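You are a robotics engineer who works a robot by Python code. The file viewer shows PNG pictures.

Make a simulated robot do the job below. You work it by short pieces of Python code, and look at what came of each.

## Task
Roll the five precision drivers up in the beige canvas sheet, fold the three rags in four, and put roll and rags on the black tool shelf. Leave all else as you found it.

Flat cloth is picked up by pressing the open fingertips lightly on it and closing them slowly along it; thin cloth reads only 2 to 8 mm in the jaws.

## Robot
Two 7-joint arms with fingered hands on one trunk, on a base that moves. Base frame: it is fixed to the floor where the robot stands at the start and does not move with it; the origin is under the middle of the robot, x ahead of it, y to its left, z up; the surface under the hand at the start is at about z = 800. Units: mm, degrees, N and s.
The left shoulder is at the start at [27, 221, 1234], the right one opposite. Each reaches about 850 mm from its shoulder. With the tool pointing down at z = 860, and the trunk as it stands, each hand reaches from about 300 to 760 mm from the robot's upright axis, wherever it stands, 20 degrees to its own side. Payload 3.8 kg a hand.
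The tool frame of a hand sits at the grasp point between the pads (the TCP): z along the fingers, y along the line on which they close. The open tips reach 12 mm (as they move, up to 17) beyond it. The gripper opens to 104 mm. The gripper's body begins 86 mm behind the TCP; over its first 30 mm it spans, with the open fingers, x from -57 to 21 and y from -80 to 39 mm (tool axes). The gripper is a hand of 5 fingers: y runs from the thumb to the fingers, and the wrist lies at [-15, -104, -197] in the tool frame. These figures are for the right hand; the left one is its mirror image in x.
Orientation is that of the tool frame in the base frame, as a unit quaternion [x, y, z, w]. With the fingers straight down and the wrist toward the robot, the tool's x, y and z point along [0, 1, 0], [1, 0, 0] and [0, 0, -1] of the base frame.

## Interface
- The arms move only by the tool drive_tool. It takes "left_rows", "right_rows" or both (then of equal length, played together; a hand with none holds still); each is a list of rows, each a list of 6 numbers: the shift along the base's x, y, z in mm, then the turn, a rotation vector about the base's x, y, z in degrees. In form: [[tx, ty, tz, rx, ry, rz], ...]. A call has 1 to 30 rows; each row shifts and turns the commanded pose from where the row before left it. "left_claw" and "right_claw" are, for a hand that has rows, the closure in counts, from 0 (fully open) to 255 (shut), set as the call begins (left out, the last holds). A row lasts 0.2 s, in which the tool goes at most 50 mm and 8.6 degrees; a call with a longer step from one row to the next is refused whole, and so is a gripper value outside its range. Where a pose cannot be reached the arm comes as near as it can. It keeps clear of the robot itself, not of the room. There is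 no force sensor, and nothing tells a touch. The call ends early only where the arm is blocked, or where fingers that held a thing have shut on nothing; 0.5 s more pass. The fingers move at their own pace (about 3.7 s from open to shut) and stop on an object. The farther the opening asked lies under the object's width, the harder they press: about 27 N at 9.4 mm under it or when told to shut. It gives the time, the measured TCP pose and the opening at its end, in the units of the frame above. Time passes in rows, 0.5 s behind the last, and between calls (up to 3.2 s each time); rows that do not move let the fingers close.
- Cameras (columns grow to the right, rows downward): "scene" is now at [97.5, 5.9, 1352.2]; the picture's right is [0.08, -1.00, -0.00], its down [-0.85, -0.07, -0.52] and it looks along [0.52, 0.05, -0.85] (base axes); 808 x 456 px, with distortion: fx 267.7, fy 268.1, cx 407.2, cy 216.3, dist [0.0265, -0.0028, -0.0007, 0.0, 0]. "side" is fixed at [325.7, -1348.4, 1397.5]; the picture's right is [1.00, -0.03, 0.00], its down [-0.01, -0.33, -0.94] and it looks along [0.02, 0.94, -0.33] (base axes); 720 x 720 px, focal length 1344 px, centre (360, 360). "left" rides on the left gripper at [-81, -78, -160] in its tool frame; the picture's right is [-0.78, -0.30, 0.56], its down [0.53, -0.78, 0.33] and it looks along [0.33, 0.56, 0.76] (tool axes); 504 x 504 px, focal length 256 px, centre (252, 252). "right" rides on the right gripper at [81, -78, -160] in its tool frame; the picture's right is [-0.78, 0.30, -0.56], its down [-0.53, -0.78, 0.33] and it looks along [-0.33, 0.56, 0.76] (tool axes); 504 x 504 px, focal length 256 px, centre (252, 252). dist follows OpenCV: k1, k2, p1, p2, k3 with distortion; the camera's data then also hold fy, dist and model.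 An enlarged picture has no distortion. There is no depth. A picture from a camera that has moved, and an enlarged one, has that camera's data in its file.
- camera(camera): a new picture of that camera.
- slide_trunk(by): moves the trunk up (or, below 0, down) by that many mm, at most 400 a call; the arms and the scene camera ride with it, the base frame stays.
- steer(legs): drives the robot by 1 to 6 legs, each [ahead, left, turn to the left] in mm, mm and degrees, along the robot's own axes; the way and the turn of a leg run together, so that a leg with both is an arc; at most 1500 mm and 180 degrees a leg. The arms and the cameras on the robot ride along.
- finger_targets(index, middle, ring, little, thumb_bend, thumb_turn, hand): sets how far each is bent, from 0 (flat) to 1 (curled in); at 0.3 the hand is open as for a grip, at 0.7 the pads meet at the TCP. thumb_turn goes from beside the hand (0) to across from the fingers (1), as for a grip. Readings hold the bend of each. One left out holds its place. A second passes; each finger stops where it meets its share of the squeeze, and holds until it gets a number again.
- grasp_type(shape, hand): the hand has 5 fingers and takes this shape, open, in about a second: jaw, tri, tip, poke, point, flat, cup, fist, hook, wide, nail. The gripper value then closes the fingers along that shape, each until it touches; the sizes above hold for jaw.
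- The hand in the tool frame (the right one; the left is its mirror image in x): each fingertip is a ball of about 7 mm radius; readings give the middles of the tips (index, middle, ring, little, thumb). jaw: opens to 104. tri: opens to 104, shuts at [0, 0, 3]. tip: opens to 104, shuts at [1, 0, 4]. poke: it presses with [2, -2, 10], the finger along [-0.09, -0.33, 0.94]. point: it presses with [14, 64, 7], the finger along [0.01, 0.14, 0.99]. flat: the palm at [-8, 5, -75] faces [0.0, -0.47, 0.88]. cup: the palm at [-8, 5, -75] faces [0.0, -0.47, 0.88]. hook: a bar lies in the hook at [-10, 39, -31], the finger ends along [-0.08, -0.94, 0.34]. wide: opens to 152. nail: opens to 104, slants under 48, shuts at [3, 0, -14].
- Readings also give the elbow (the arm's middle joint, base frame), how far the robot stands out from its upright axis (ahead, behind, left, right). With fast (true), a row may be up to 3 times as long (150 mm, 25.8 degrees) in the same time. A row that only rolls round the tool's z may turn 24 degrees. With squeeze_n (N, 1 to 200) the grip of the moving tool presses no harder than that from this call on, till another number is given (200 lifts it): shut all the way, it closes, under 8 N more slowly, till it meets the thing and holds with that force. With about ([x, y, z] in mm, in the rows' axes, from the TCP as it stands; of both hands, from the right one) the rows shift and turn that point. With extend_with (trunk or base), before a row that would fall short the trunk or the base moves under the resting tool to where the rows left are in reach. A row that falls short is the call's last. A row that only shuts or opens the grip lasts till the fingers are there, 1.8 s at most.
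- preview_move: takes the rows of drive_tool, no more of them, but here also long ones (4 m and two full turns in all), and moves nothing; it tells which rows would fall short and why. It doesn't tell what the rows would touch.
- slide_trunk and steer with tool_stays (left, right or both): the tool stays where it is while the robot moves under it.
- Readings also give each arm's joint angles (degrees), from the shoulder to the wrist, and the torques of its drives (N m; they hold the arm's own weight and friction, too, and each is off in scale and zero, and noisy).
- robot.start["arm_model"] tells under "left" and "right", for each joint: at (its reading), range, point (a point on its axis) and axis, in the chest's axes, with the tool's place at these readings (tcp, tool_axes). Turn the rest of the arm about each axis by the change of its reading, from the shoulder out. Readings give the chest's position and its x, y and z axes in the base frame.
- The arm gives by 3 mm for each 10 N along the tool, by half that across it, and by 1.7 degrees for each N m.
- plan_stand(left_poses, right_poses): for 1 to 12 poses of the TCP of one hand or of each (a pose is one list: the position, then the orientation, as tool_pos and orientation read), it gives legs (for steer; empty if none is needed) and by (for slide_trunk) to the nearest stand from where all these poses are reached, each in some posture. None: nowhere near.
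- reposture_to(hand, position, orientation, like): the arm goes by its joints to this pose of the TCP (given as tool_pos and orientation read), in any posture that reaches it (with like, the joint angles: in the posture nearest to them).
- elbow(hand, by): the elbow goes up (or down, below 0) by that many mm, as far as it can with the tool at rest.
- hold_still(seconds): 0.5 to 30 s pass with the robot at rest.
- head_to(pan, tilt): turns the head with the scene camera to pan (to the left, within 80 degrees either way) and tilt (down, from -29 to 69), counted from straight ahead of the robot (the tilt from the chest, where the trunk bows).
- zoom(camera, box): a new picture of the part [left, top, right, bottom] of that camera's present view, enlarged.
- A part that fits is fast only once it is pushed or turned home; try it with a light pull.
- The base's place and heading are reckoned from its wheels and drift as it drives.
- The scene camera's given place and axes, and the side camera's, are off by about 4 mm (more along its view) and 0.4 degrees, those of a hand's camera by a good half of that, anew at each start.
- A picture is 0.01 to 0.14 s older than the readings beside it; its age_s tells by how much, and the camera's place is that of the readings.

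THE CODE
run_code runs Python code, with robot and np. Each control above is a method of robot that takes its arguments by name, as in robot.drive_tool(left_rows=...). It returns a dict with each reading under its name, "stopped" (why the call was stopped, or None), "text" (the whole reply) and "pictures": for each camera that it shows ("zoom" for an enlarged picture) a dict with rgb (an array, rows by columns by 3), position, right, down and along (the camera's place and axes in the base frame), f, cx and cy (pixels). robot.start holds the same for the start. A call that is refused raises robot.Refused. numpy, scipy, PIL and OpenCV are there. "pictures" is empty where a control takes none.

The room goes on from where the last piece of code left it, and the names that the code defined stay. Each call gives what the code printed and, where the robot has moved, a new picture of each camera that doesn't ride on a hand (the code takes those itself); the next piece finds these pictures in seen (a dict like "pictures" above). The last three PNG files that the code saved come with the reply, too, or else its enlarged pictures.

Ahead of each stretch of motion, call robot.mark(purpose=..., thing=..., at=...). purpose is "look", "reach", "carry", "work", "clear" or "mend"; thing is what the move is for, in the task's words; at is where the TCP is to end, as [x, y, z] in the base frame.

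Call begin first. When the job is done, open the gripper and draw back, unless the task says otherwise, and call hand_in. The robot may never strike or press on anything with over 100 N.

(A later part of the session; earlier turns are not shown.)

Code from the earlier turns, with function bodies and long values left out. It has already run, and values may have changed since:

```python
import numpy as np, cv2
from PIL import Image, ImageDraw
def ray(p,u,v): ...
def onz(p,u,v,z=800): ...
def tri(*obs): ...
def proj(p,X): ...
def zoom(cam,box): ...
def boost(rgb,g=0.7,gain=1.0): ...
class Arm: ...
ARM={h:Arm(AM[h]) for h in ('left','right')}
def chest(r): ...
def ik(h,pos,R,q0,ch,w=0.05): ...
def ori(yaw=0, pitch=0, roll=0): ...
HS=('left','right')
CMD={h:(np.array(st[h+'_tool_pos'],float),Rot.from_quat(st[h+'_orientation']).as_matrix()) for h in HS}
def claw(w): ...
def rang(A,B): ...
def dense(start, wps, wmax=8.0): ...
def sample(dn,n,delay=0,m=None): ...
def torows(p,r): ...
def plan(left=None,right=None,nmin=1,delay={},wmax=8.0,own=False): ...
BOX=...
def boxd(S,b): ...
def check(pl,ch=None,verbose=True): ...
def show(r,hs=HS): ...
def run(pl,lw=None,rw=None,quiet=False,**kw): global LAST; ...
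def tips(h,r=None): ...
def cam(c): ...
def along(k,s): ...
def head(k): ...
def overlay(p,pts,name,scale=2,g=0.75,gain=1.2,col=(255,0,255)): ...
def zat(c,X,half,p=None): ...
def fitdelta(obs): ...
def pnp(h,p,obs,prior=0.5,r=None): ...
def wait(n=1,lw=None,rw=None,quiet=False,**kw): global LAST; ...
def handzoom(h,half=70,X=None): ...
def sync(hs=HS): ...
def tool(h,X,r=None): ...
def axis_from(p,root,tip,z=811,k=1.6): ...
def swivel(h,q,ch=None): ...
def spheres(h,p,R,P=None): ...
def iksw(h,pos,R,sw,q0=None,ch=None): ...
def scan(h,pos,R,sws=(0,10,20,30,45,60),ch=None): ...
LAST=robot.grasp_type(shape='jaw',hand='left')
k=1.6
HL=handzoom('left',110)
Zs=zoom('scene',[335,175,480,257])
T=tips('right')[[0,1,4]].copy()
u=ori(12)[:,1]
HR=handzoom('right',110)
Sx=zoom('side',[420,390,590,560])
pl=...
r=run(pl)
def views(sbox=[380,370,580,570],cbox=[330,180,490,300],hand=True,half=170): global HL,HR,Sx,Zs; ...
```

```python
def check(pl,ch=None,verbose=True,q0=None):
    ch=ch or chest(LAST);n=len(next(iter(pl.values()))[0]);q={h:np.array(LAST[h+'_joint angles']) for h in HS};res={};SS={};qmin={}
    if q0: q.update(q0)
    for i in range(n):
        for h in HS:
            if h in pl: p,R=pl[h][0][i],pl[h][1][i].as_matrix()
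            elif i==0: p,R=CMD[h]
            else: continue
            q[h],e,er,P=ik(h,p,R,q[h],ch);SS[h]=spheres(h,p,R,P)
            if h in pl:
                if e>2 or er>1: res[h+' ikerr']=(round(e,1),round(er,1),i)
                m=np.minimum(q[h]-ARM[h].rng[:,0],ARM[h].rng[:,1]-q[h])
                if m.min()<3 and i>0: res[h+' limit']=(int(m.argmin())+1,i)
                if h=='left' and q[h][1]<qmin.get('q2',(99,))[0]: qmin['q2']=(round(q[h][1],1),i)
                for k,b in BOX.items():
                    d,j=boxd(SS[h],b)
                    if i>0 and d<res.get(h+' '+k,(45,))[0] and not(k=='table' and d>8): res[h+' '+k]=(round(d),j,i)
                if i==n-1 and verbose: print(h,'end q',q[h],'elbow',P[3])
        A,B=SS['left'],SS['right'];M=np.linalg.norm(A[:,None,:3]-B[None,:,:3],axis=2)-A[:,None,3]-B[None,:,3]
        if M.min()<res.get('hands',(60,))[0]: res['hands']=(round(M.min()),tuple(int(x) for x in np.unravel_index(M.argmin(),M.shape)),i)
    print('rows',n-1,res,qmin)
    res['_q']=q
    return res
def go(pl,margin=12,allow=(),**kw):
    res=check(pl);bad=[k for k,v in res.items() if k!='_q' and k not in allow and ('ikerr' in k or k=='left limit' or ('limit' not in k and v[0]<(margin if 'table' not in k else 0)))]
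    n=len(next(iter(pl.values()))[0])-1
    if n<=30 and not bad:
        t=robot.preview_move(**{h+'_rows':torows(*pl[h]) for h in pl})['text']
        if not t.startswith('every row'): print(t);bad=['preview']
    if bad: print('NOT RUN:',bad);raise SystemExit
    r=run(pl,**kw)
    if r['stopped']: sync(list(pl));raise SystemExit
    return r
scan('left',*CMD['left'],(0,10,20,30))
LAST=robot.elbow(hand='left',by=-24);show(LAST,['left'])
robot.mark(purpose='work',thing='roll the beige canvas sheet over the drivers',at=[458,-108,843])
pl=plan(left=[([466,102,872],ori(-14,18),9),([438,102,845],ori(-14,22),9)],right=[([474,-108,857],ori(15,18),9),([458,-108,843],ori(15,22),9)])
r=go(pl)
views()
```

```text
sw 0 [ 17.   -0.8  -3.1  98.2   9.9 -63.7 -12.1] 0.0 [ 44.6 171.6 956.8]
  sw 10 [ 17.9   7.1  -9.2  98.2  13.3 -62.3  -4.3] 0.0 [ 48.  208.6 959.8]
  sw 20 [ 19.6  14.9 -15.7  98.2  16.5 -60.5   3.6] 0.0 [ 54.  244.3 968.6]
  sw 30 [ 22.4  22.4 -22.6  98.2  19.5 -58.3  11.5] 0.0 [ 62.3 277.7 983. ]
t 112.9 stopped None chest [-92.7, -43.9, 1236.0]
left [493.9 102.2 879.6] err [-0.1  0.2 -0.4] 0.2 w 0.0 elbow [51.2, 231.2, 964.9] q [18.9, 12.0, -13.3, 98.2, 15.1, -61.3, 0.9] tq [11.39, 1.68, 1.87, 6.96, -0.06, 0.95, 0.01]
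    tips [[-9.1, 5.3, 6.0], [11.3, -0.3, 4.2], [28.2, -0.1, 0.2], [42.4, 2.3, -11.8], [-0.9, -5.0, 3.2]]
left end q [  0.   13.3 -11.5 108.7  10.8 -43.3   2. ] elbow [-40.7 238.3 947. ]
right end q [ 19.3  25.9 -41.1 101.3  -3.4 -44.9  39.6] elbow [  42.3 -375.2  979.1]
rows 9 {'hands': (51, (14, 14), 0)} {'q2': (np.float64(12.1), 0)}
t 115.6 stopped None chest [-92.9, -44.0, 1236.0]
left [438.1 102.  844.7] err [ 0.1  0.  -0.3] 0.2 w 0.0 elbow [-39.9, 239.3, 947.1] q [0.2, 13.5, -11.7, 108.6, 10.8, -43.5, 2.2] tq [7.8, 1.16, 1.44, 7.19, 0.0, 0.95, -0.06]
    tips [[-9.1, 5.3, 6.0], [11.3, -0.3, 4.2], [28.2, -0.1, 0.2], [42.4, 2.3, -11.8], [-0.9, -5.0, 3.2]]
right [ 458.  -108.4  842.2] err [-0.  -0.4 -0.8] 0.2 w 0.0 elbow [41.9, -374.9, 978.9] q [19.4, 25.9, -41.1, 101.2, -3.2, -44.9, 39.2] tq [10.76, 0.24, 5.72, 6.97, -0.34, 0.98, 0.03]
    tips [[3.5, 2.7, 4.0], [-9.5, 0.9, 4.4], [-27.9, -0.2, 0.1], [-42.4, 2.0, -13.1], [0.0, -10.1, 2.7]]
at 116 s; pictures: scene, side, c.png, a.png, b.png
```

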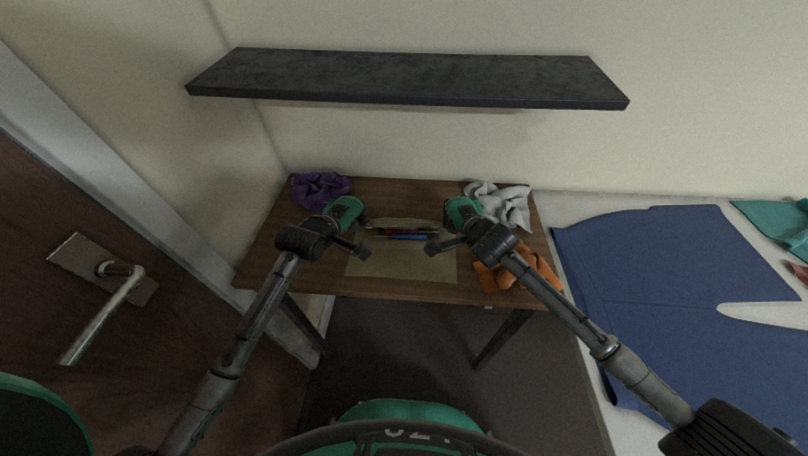

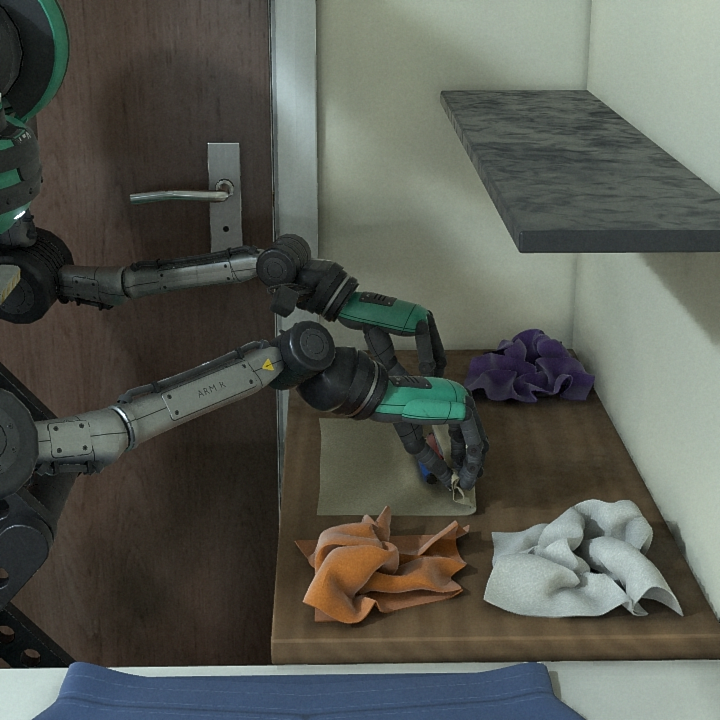

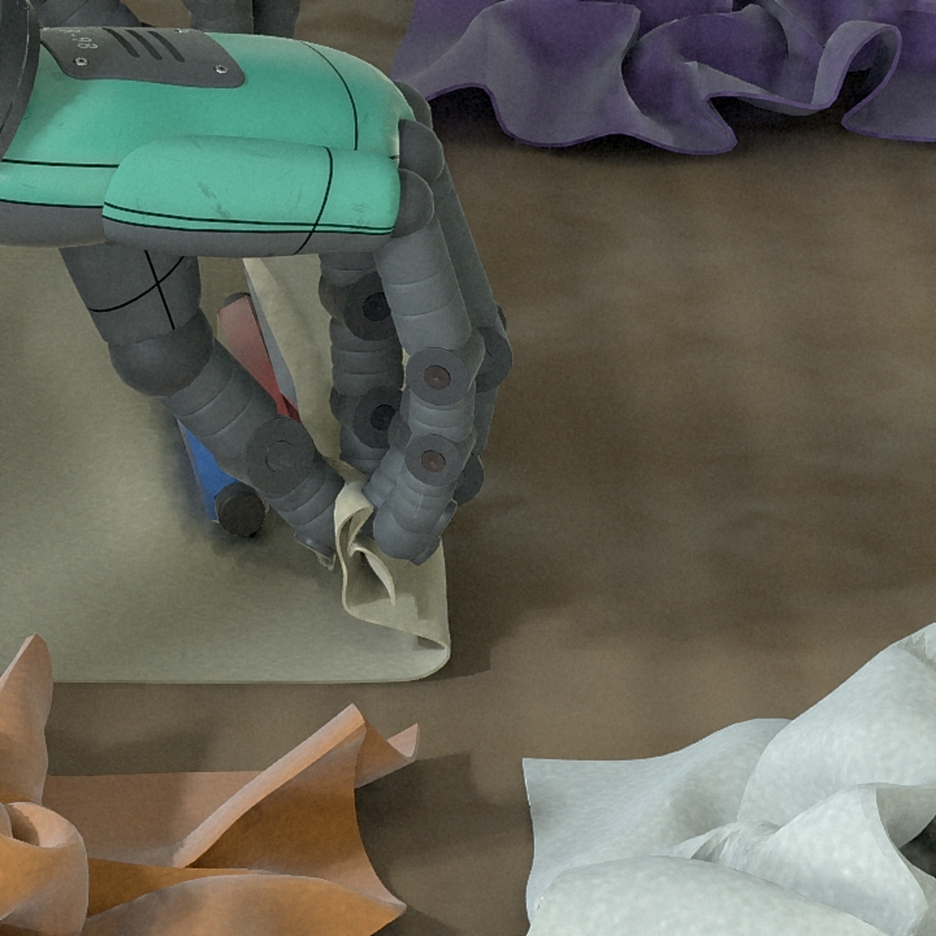

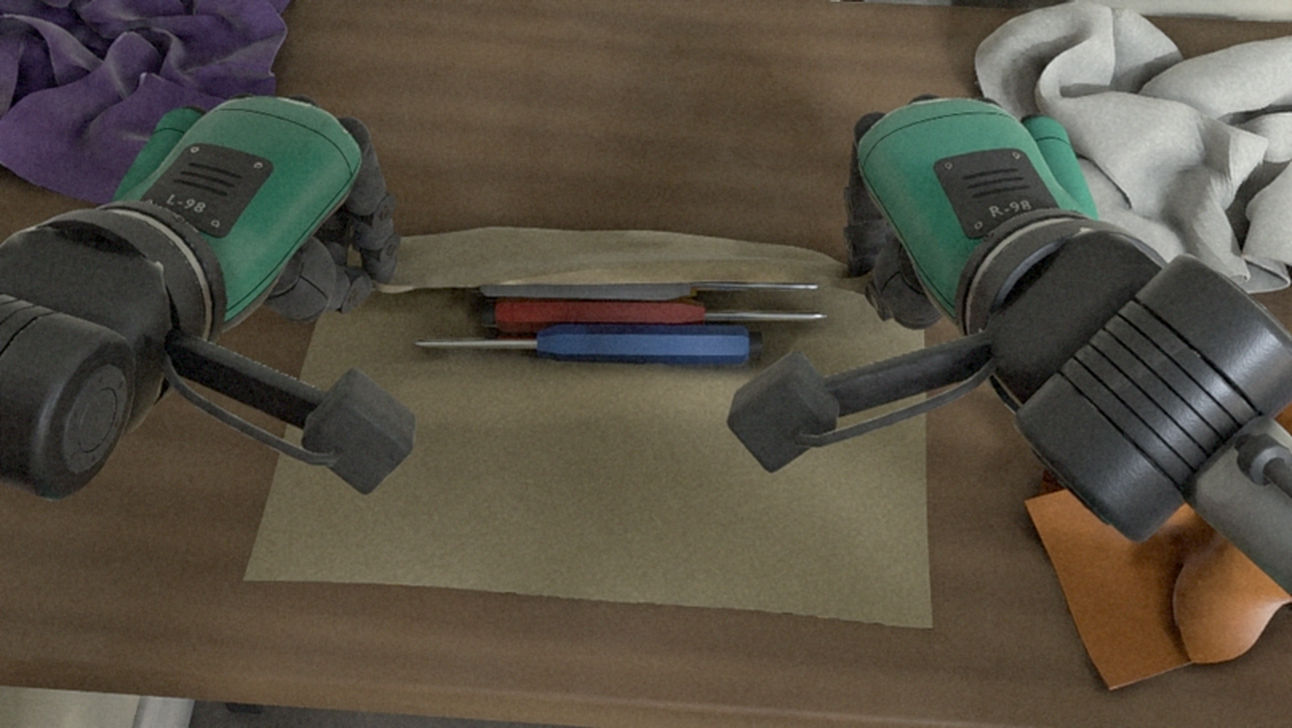

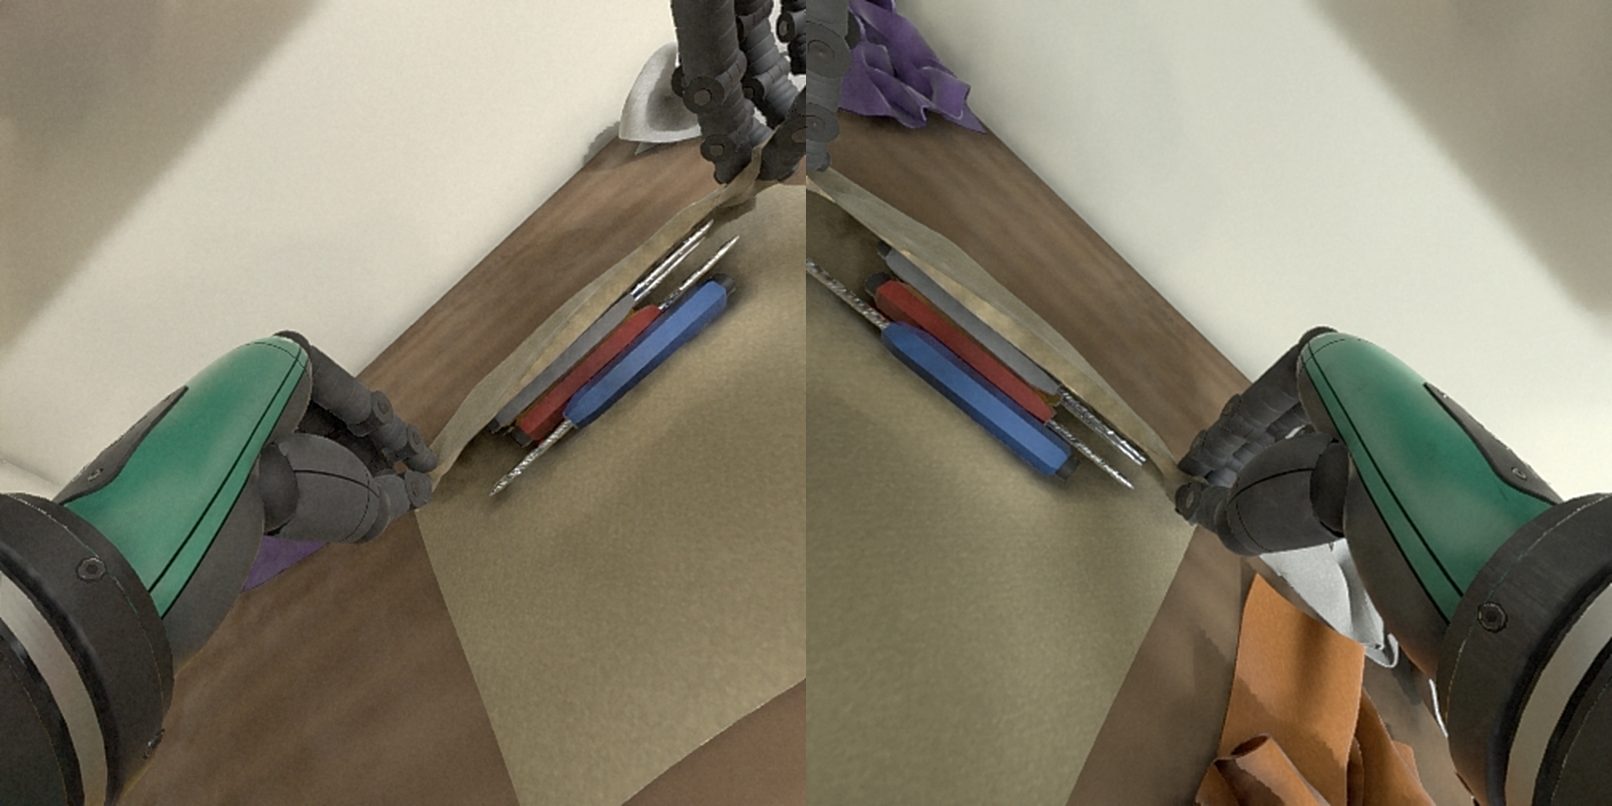

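```python
robot.mark(purpose='work',thing='roll the beige canvas sheet over the drivers',at=[440,-108,834])
pl=plan(left=[([424,102,836],ori(-14,16),6)],right=[([441,-108,835],ori(15,16),6)])
r=go(pl,quiet=True)
Zs=zoom('scene',[345,195,470,265]);overlay(Zs,None,'a0.png',1.6)
pl=plan(left=[([406,102,833],ori(-14,8),4)],right=[([421,-108,832],ori(15,8),4)])
r=go(pl,lw=28,rw=28)
Sx=zoom('side',[370,390,530,550]);overlay(Sx,None,'c.png',1.3)
Zs=zoom('scene',[345,195,470,265]);overlay(Zs,None,'a.png',1.6)
```

```text
left end q [  0.8  13.5 -12.2 109.5  10.6 -50.7   2.9] elbow [-36.9 238.9 947.3]
right end q [ 20.4  26.4 -42.1 102.6   1.8 -51.3  37.2] elbow [  46.2 -377.3  981.6]
rows 5 {'hands': (54, (14, 14), 5)} {'q2': (np.float64(13.5), 5)}
left end q [  2.8  13.4 -13.  110.8  10.7 -61.6   3.8] elbow [-27.1 238.5 947.8]
right end q [ 23.1  26.9 -43.7 103.9   8.7 -60.4  35.3] elbow [  57.5 -379.3  987.1]
rows 7 {'hands': (43, (14, 14), 7)} {'q2': (np.float64(13.4), 7)}
t 120.3 stopped None chest [-92.9, -43.9, 1235.9]
left [406.4 102.2 833. ] err [0.4 0.2 0. ] 0.2 w 28.6 elbow [-26.8, 238.9, 947.9] q [2.8, 13.4, -13.0, 110.7, 10.6, -61.6, 3.9] tq [8.34, 0.81, 1.76, 7.3, 0.03, 0.82, -0.07]
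    tips [[-5.4, 21.2, 3.6], [11.4, 20.7, 3.6], [28.2, 22.2, 0.2], [43.0, 22.9, -11.5], [-0.2, -21.5, 2.6]]
right [ 421.4 -108.1  831.4] err [ 0.4 -0.1 -0.6] 0.4 w 27.6 elbow [57.2, -379.0, 987.1] q [23.2, 26.9, -43.5, 103.8, 9.2, -60.2, 35.0] tq [11.67, 0.04, 6.27, 6.54, -0.22, 0.79, 0.02]
    tips [[6.4, 20.6, 3.5], [-10.7, 21.0, 4.0], [-27.9, 21.8, -0.3], [-42.9, 24.5, -12.0], [-0.6, -22.4, 2.8]]
at 120 s; pictures: scene, side, a0.png, c.png, a.png
```

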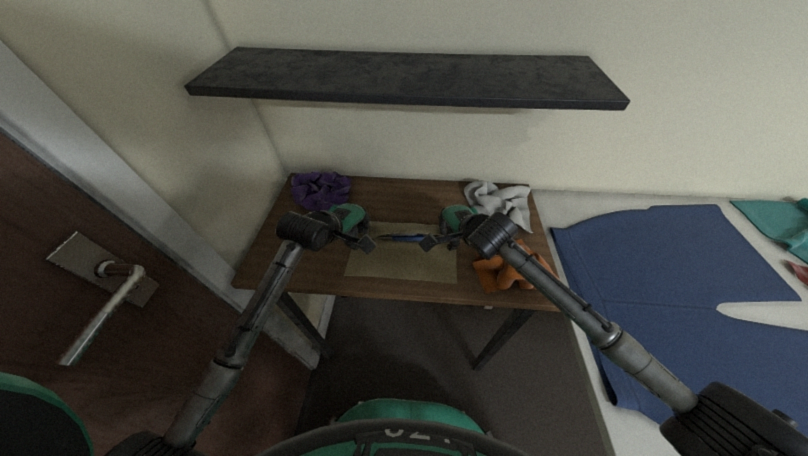

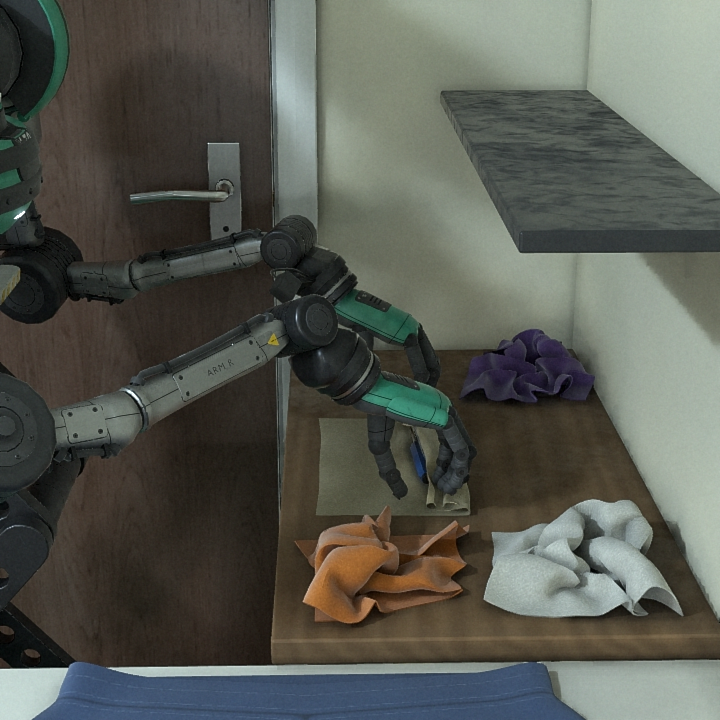

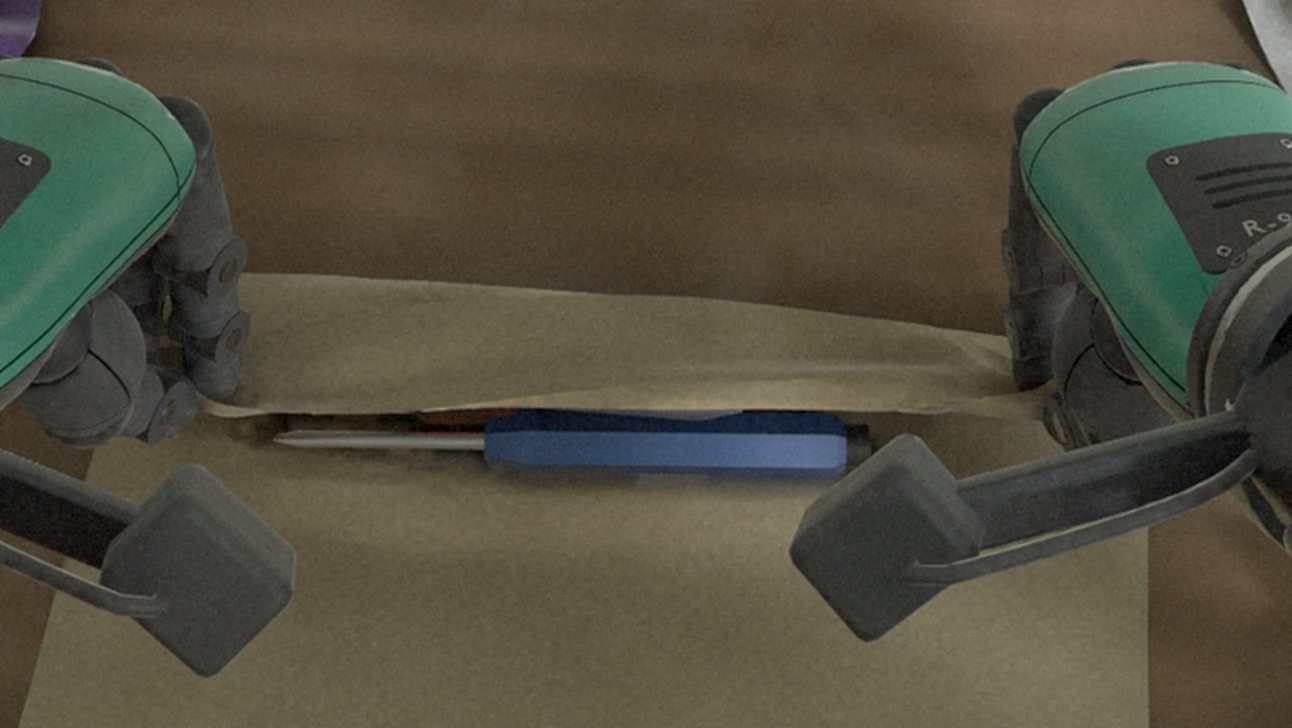

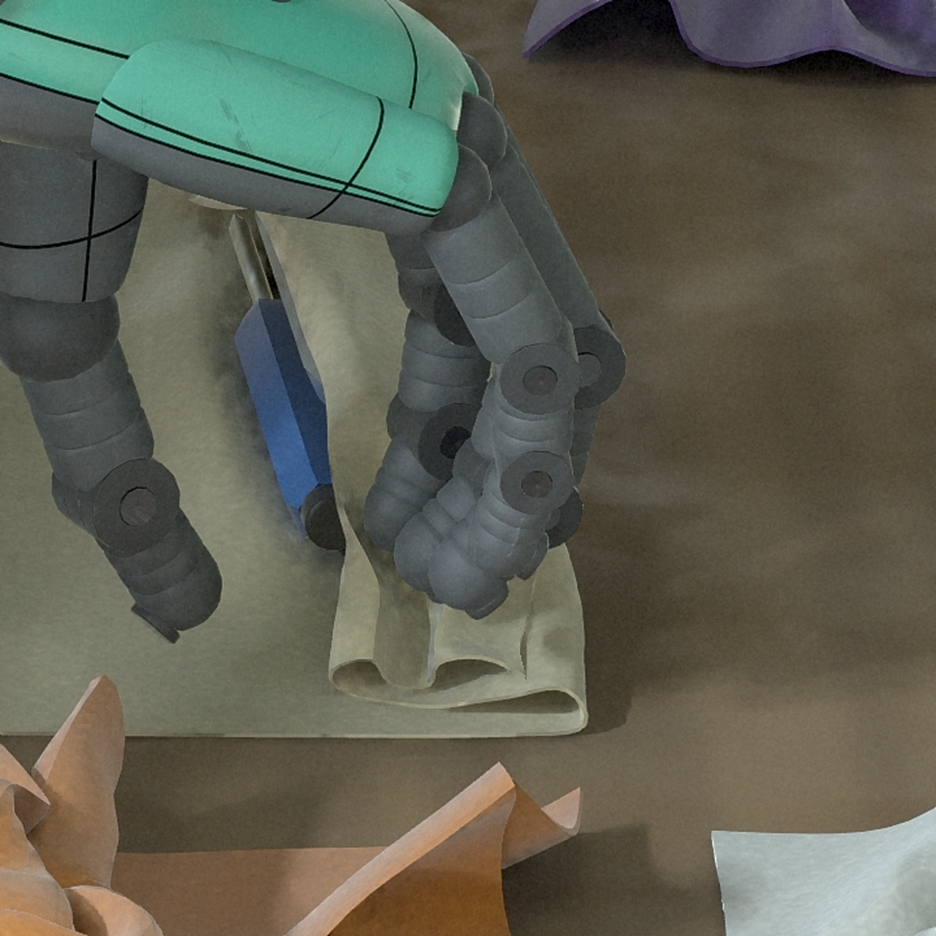

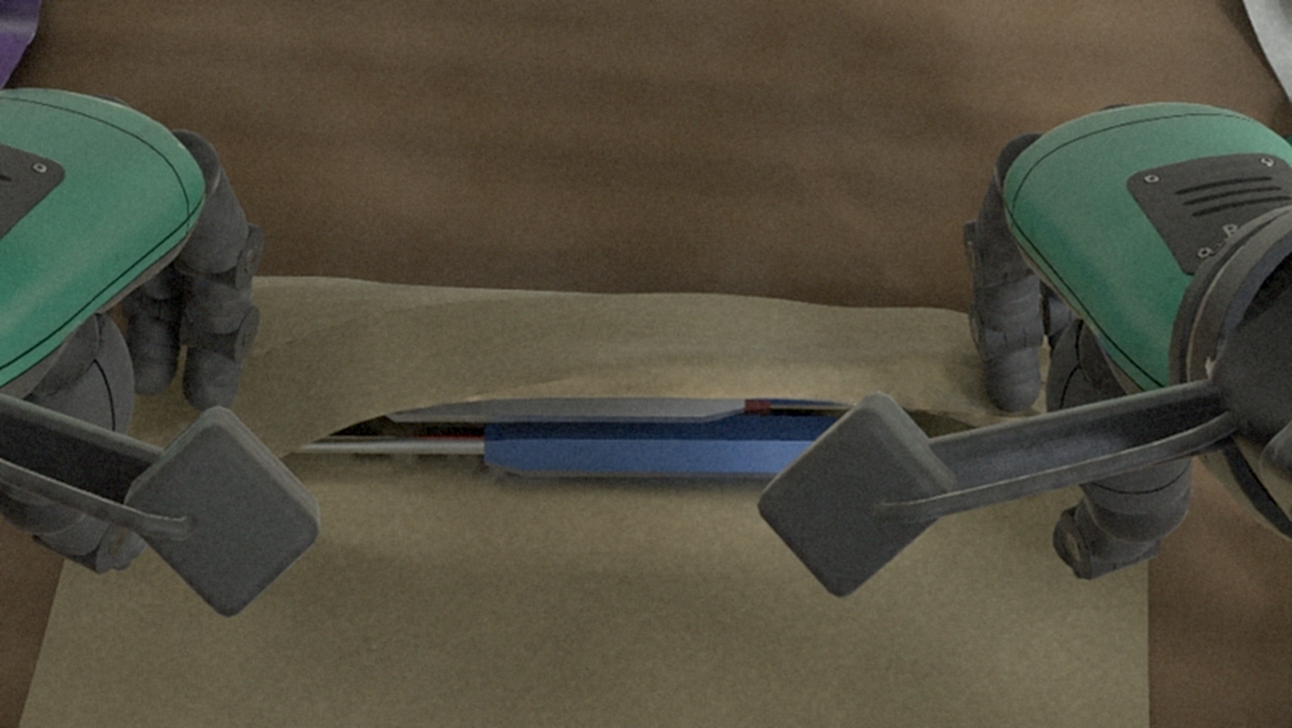

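```python
HL=zoom('left',[190,130,470,410]);overlay(HL,None,'a.png',2)
HR=zoom('right',[34,130,314,410]);overlay(HR,None,'b.png',2)
A=zoom('left',[400,40,504,144]);B=zoom('right',[0,40,104,144])
im=Image.new('RGB',(1512,756));im.paste(overlay(A,None,None,1.5),(0,0));im.paste(overlay(B,None,None,1.5),(756,0));im.save('c.png')
```

```text
at 120 s; pictures: a.png, b.png, c.png
```

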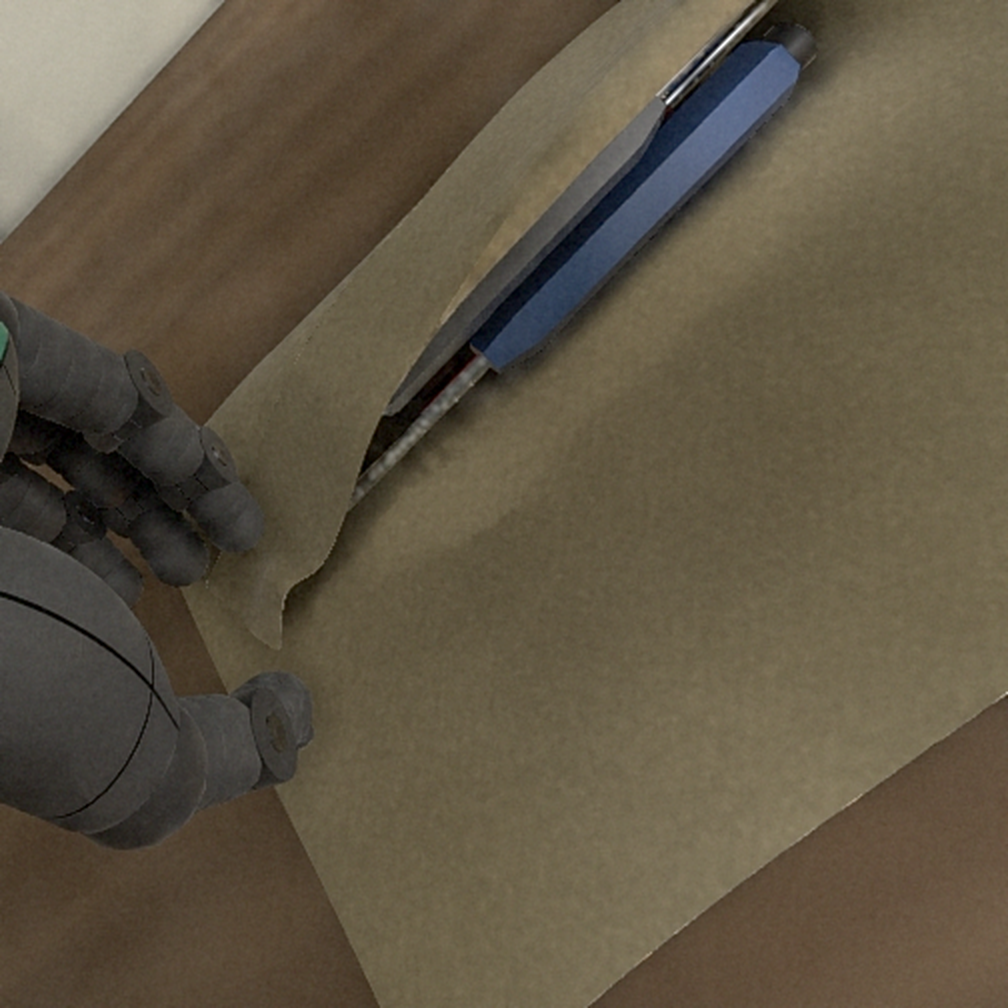

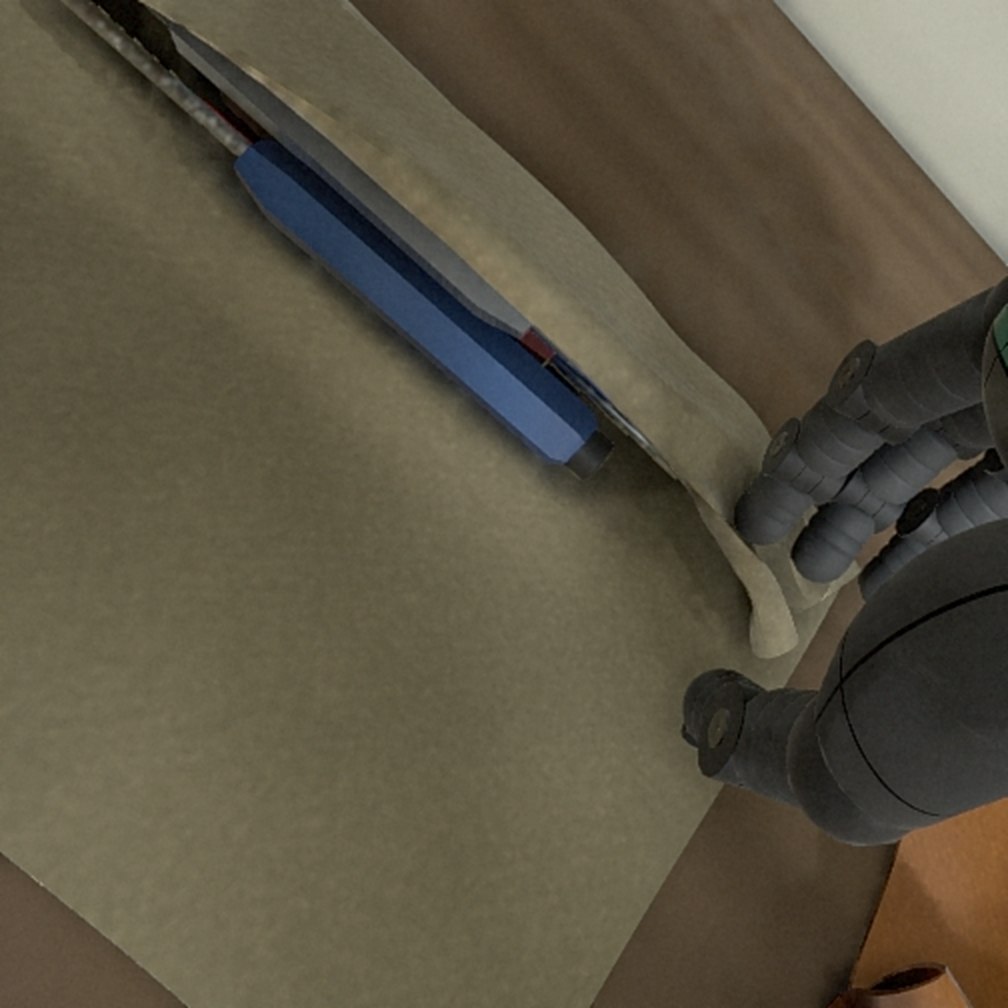

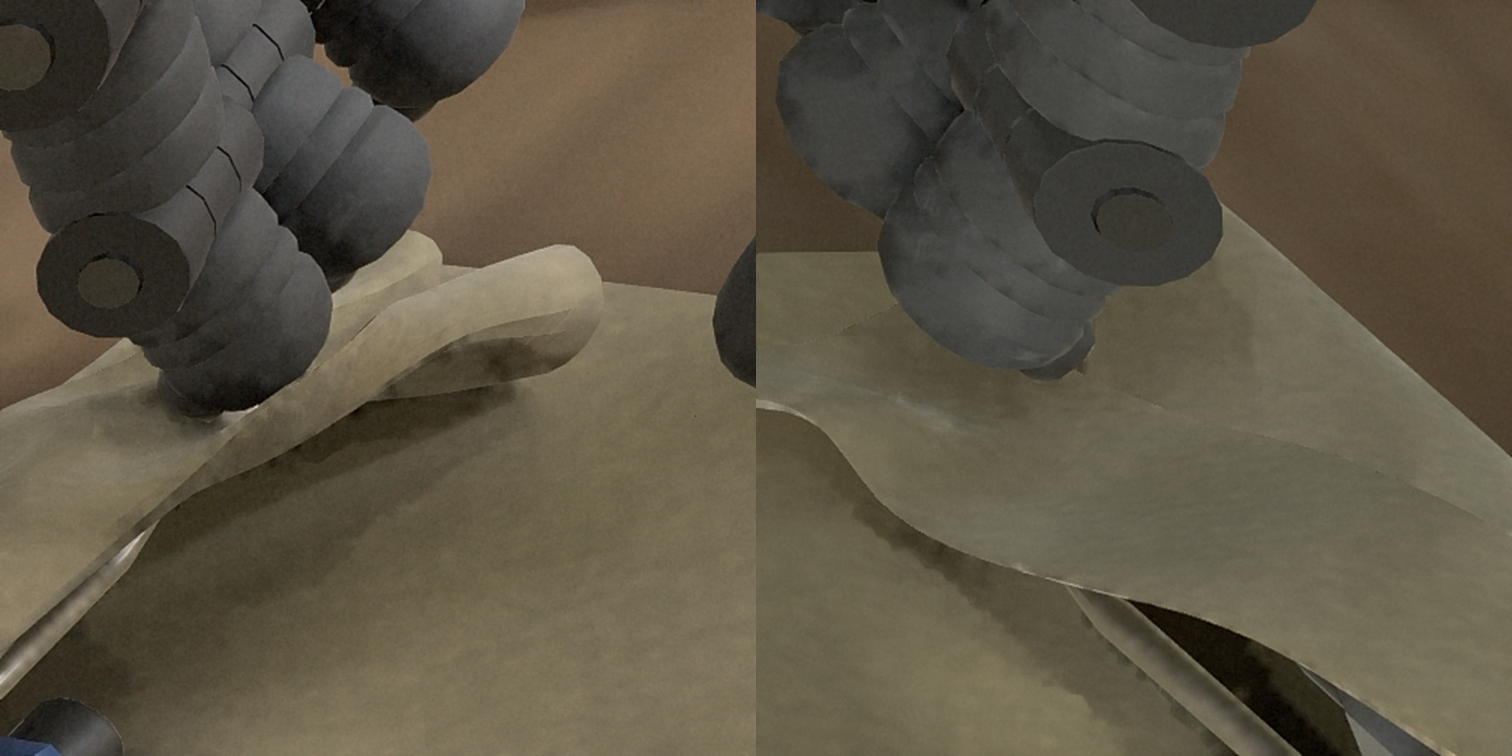

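```python
def ony(p,u,v,y):
    o,d=ray(p,u,v);return o+d*(y-o[1])/d[1]
for nm,uv in (('corner',(525,680)),('ridge',(331,675)),('fold',(586,712))): print(nm,ony(Sx,uv[0]/1.3,uv[1]/1.3,-126))
print('left corner',onz(HL,278/2,648/2,809))
robot.mark(purpose='work',thing='stroke the canvas edge forward over the drivers',at=[372,-114,822])
pl=plan(right=[([432,-112,838],ori(10,-2),10),([441,-114,830],ori(8,-10),8),([441,-114,821.5],None,5)])
r=go(pl)
print(tips('right')[[0,1,4]])
Sx=zoom('side',[370,390,530,550]);overlay(Sx,None,'c.png',1.3)
```

```text
corner [ 458.3 -126.   807.4]
ridge [ 424.8 -126.   808.8]
fold [ 469.  -126.   801.2]
left corner [409.9 108.  809. ]
right end q [ 34.6  17.5 -42.3  87.4  19.  -76.9  31.9] elbow [ 112.4 -334.1 1001.6]
rows 6 {'hands': (43, (14, 14), 1)} {}
t 121.8 stopped None chest [-93.0, -44.0, 1235.9]
right [ 440.9 -113.7  822. ] err [-0.1  0.3  0.5] 0.4 w 27.6 elbow [111.9, -334.1, 1002.0] q [34.5, 17.5, -42.0, 87.5, 19.3, -76.7, 31.5] tq [13.53, -0.22, 5.61, 6.02, -0.28, 0.66, 0.06]
    tips [[6.4, 20.6, 3.5], [-10.7, 21.0, 4.0], [-27.9, 21.8, -0.3], [-42.9, 24.5, -12.0], [-0.6, -22.4, 2.8]]
[[ 459.5 -104.5  815. ]
 [ 462.2 -121.4  814.4]
 [ 418.7 -117.5  823.1]]
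at 122 s; pictures: scene, side, c.png
```

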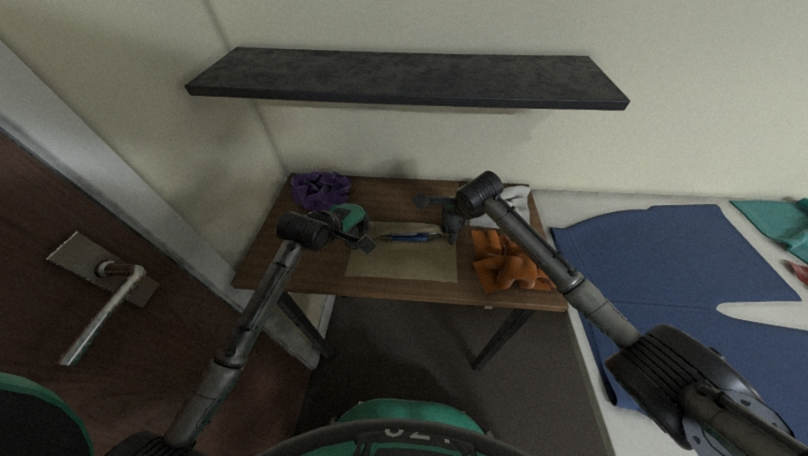

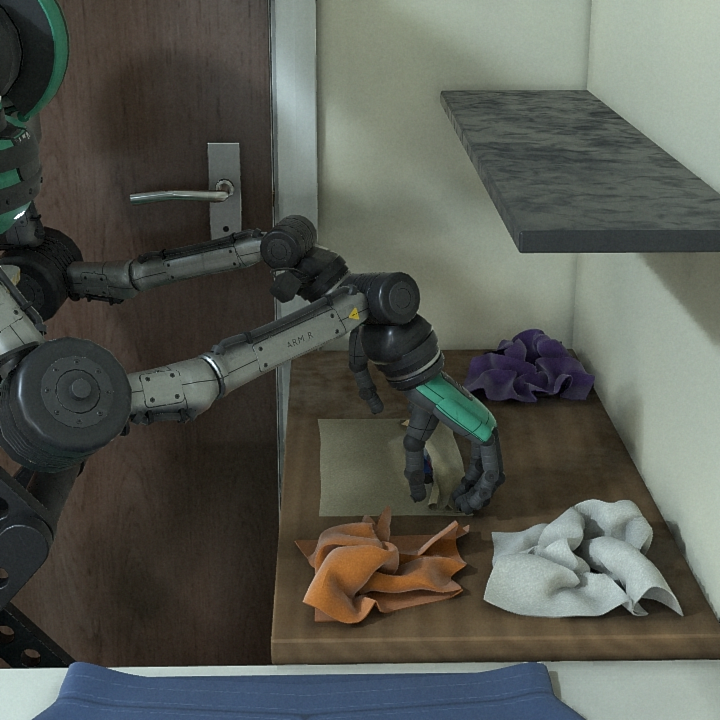

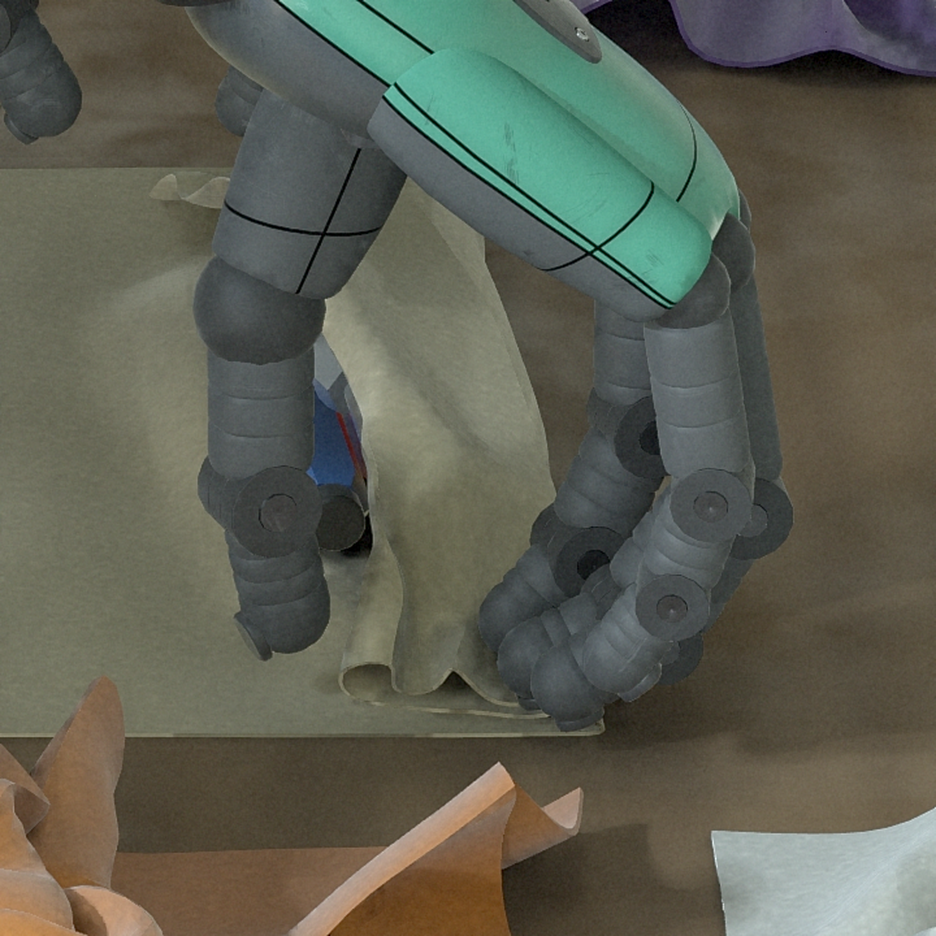

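```python
r=go(plan(right=[([432,-114,820.5],None,7),([392,-114,820.5],None,9)]))
Sx=zoom('side',[350,390,510,550]);overlay(Sx,None,'c.png',1.3)
Zs=zoom('scene',[345,200,475,275]);overlay(Zs,None,'a.png',1.6)
HL=zoom('left',[224,20,504,300]);overlay(HL,None,'b.png',2)
```

```text
right end q [ 27.8  21.6 -42.8  99.1  16.8 -80.1  35.9] elbow [  81.3 -354.1  988.7]
rows 7 {'hands': (39, (14, 14), 7)} {}
t 123.7 stopped None chest [-92.9, -43.9, 1235.9]
right [ 392.6 -113.5  820.8] err [0.6 0.5 0.3] 0.3 w 27.4 elbow [81.1, -354.1, 987.9] q [27.7, 21.5, -42.5, 99.2, 16.9, -79.9, 35.5] tq [11.71, -0.28, 5.09, 6.0, 0.06, 0.41, 0.0]
    tips [[6.4, 20.6, 3.5], [-10.7, 21.0, 4.0], [-27.9, 21.8, -0.3], [-42.9, 24.5, -12.0], [-0.6, -22.4, 2.8]]
at 124 s; pictures: scene, side, c.png, a.png, b.png
```

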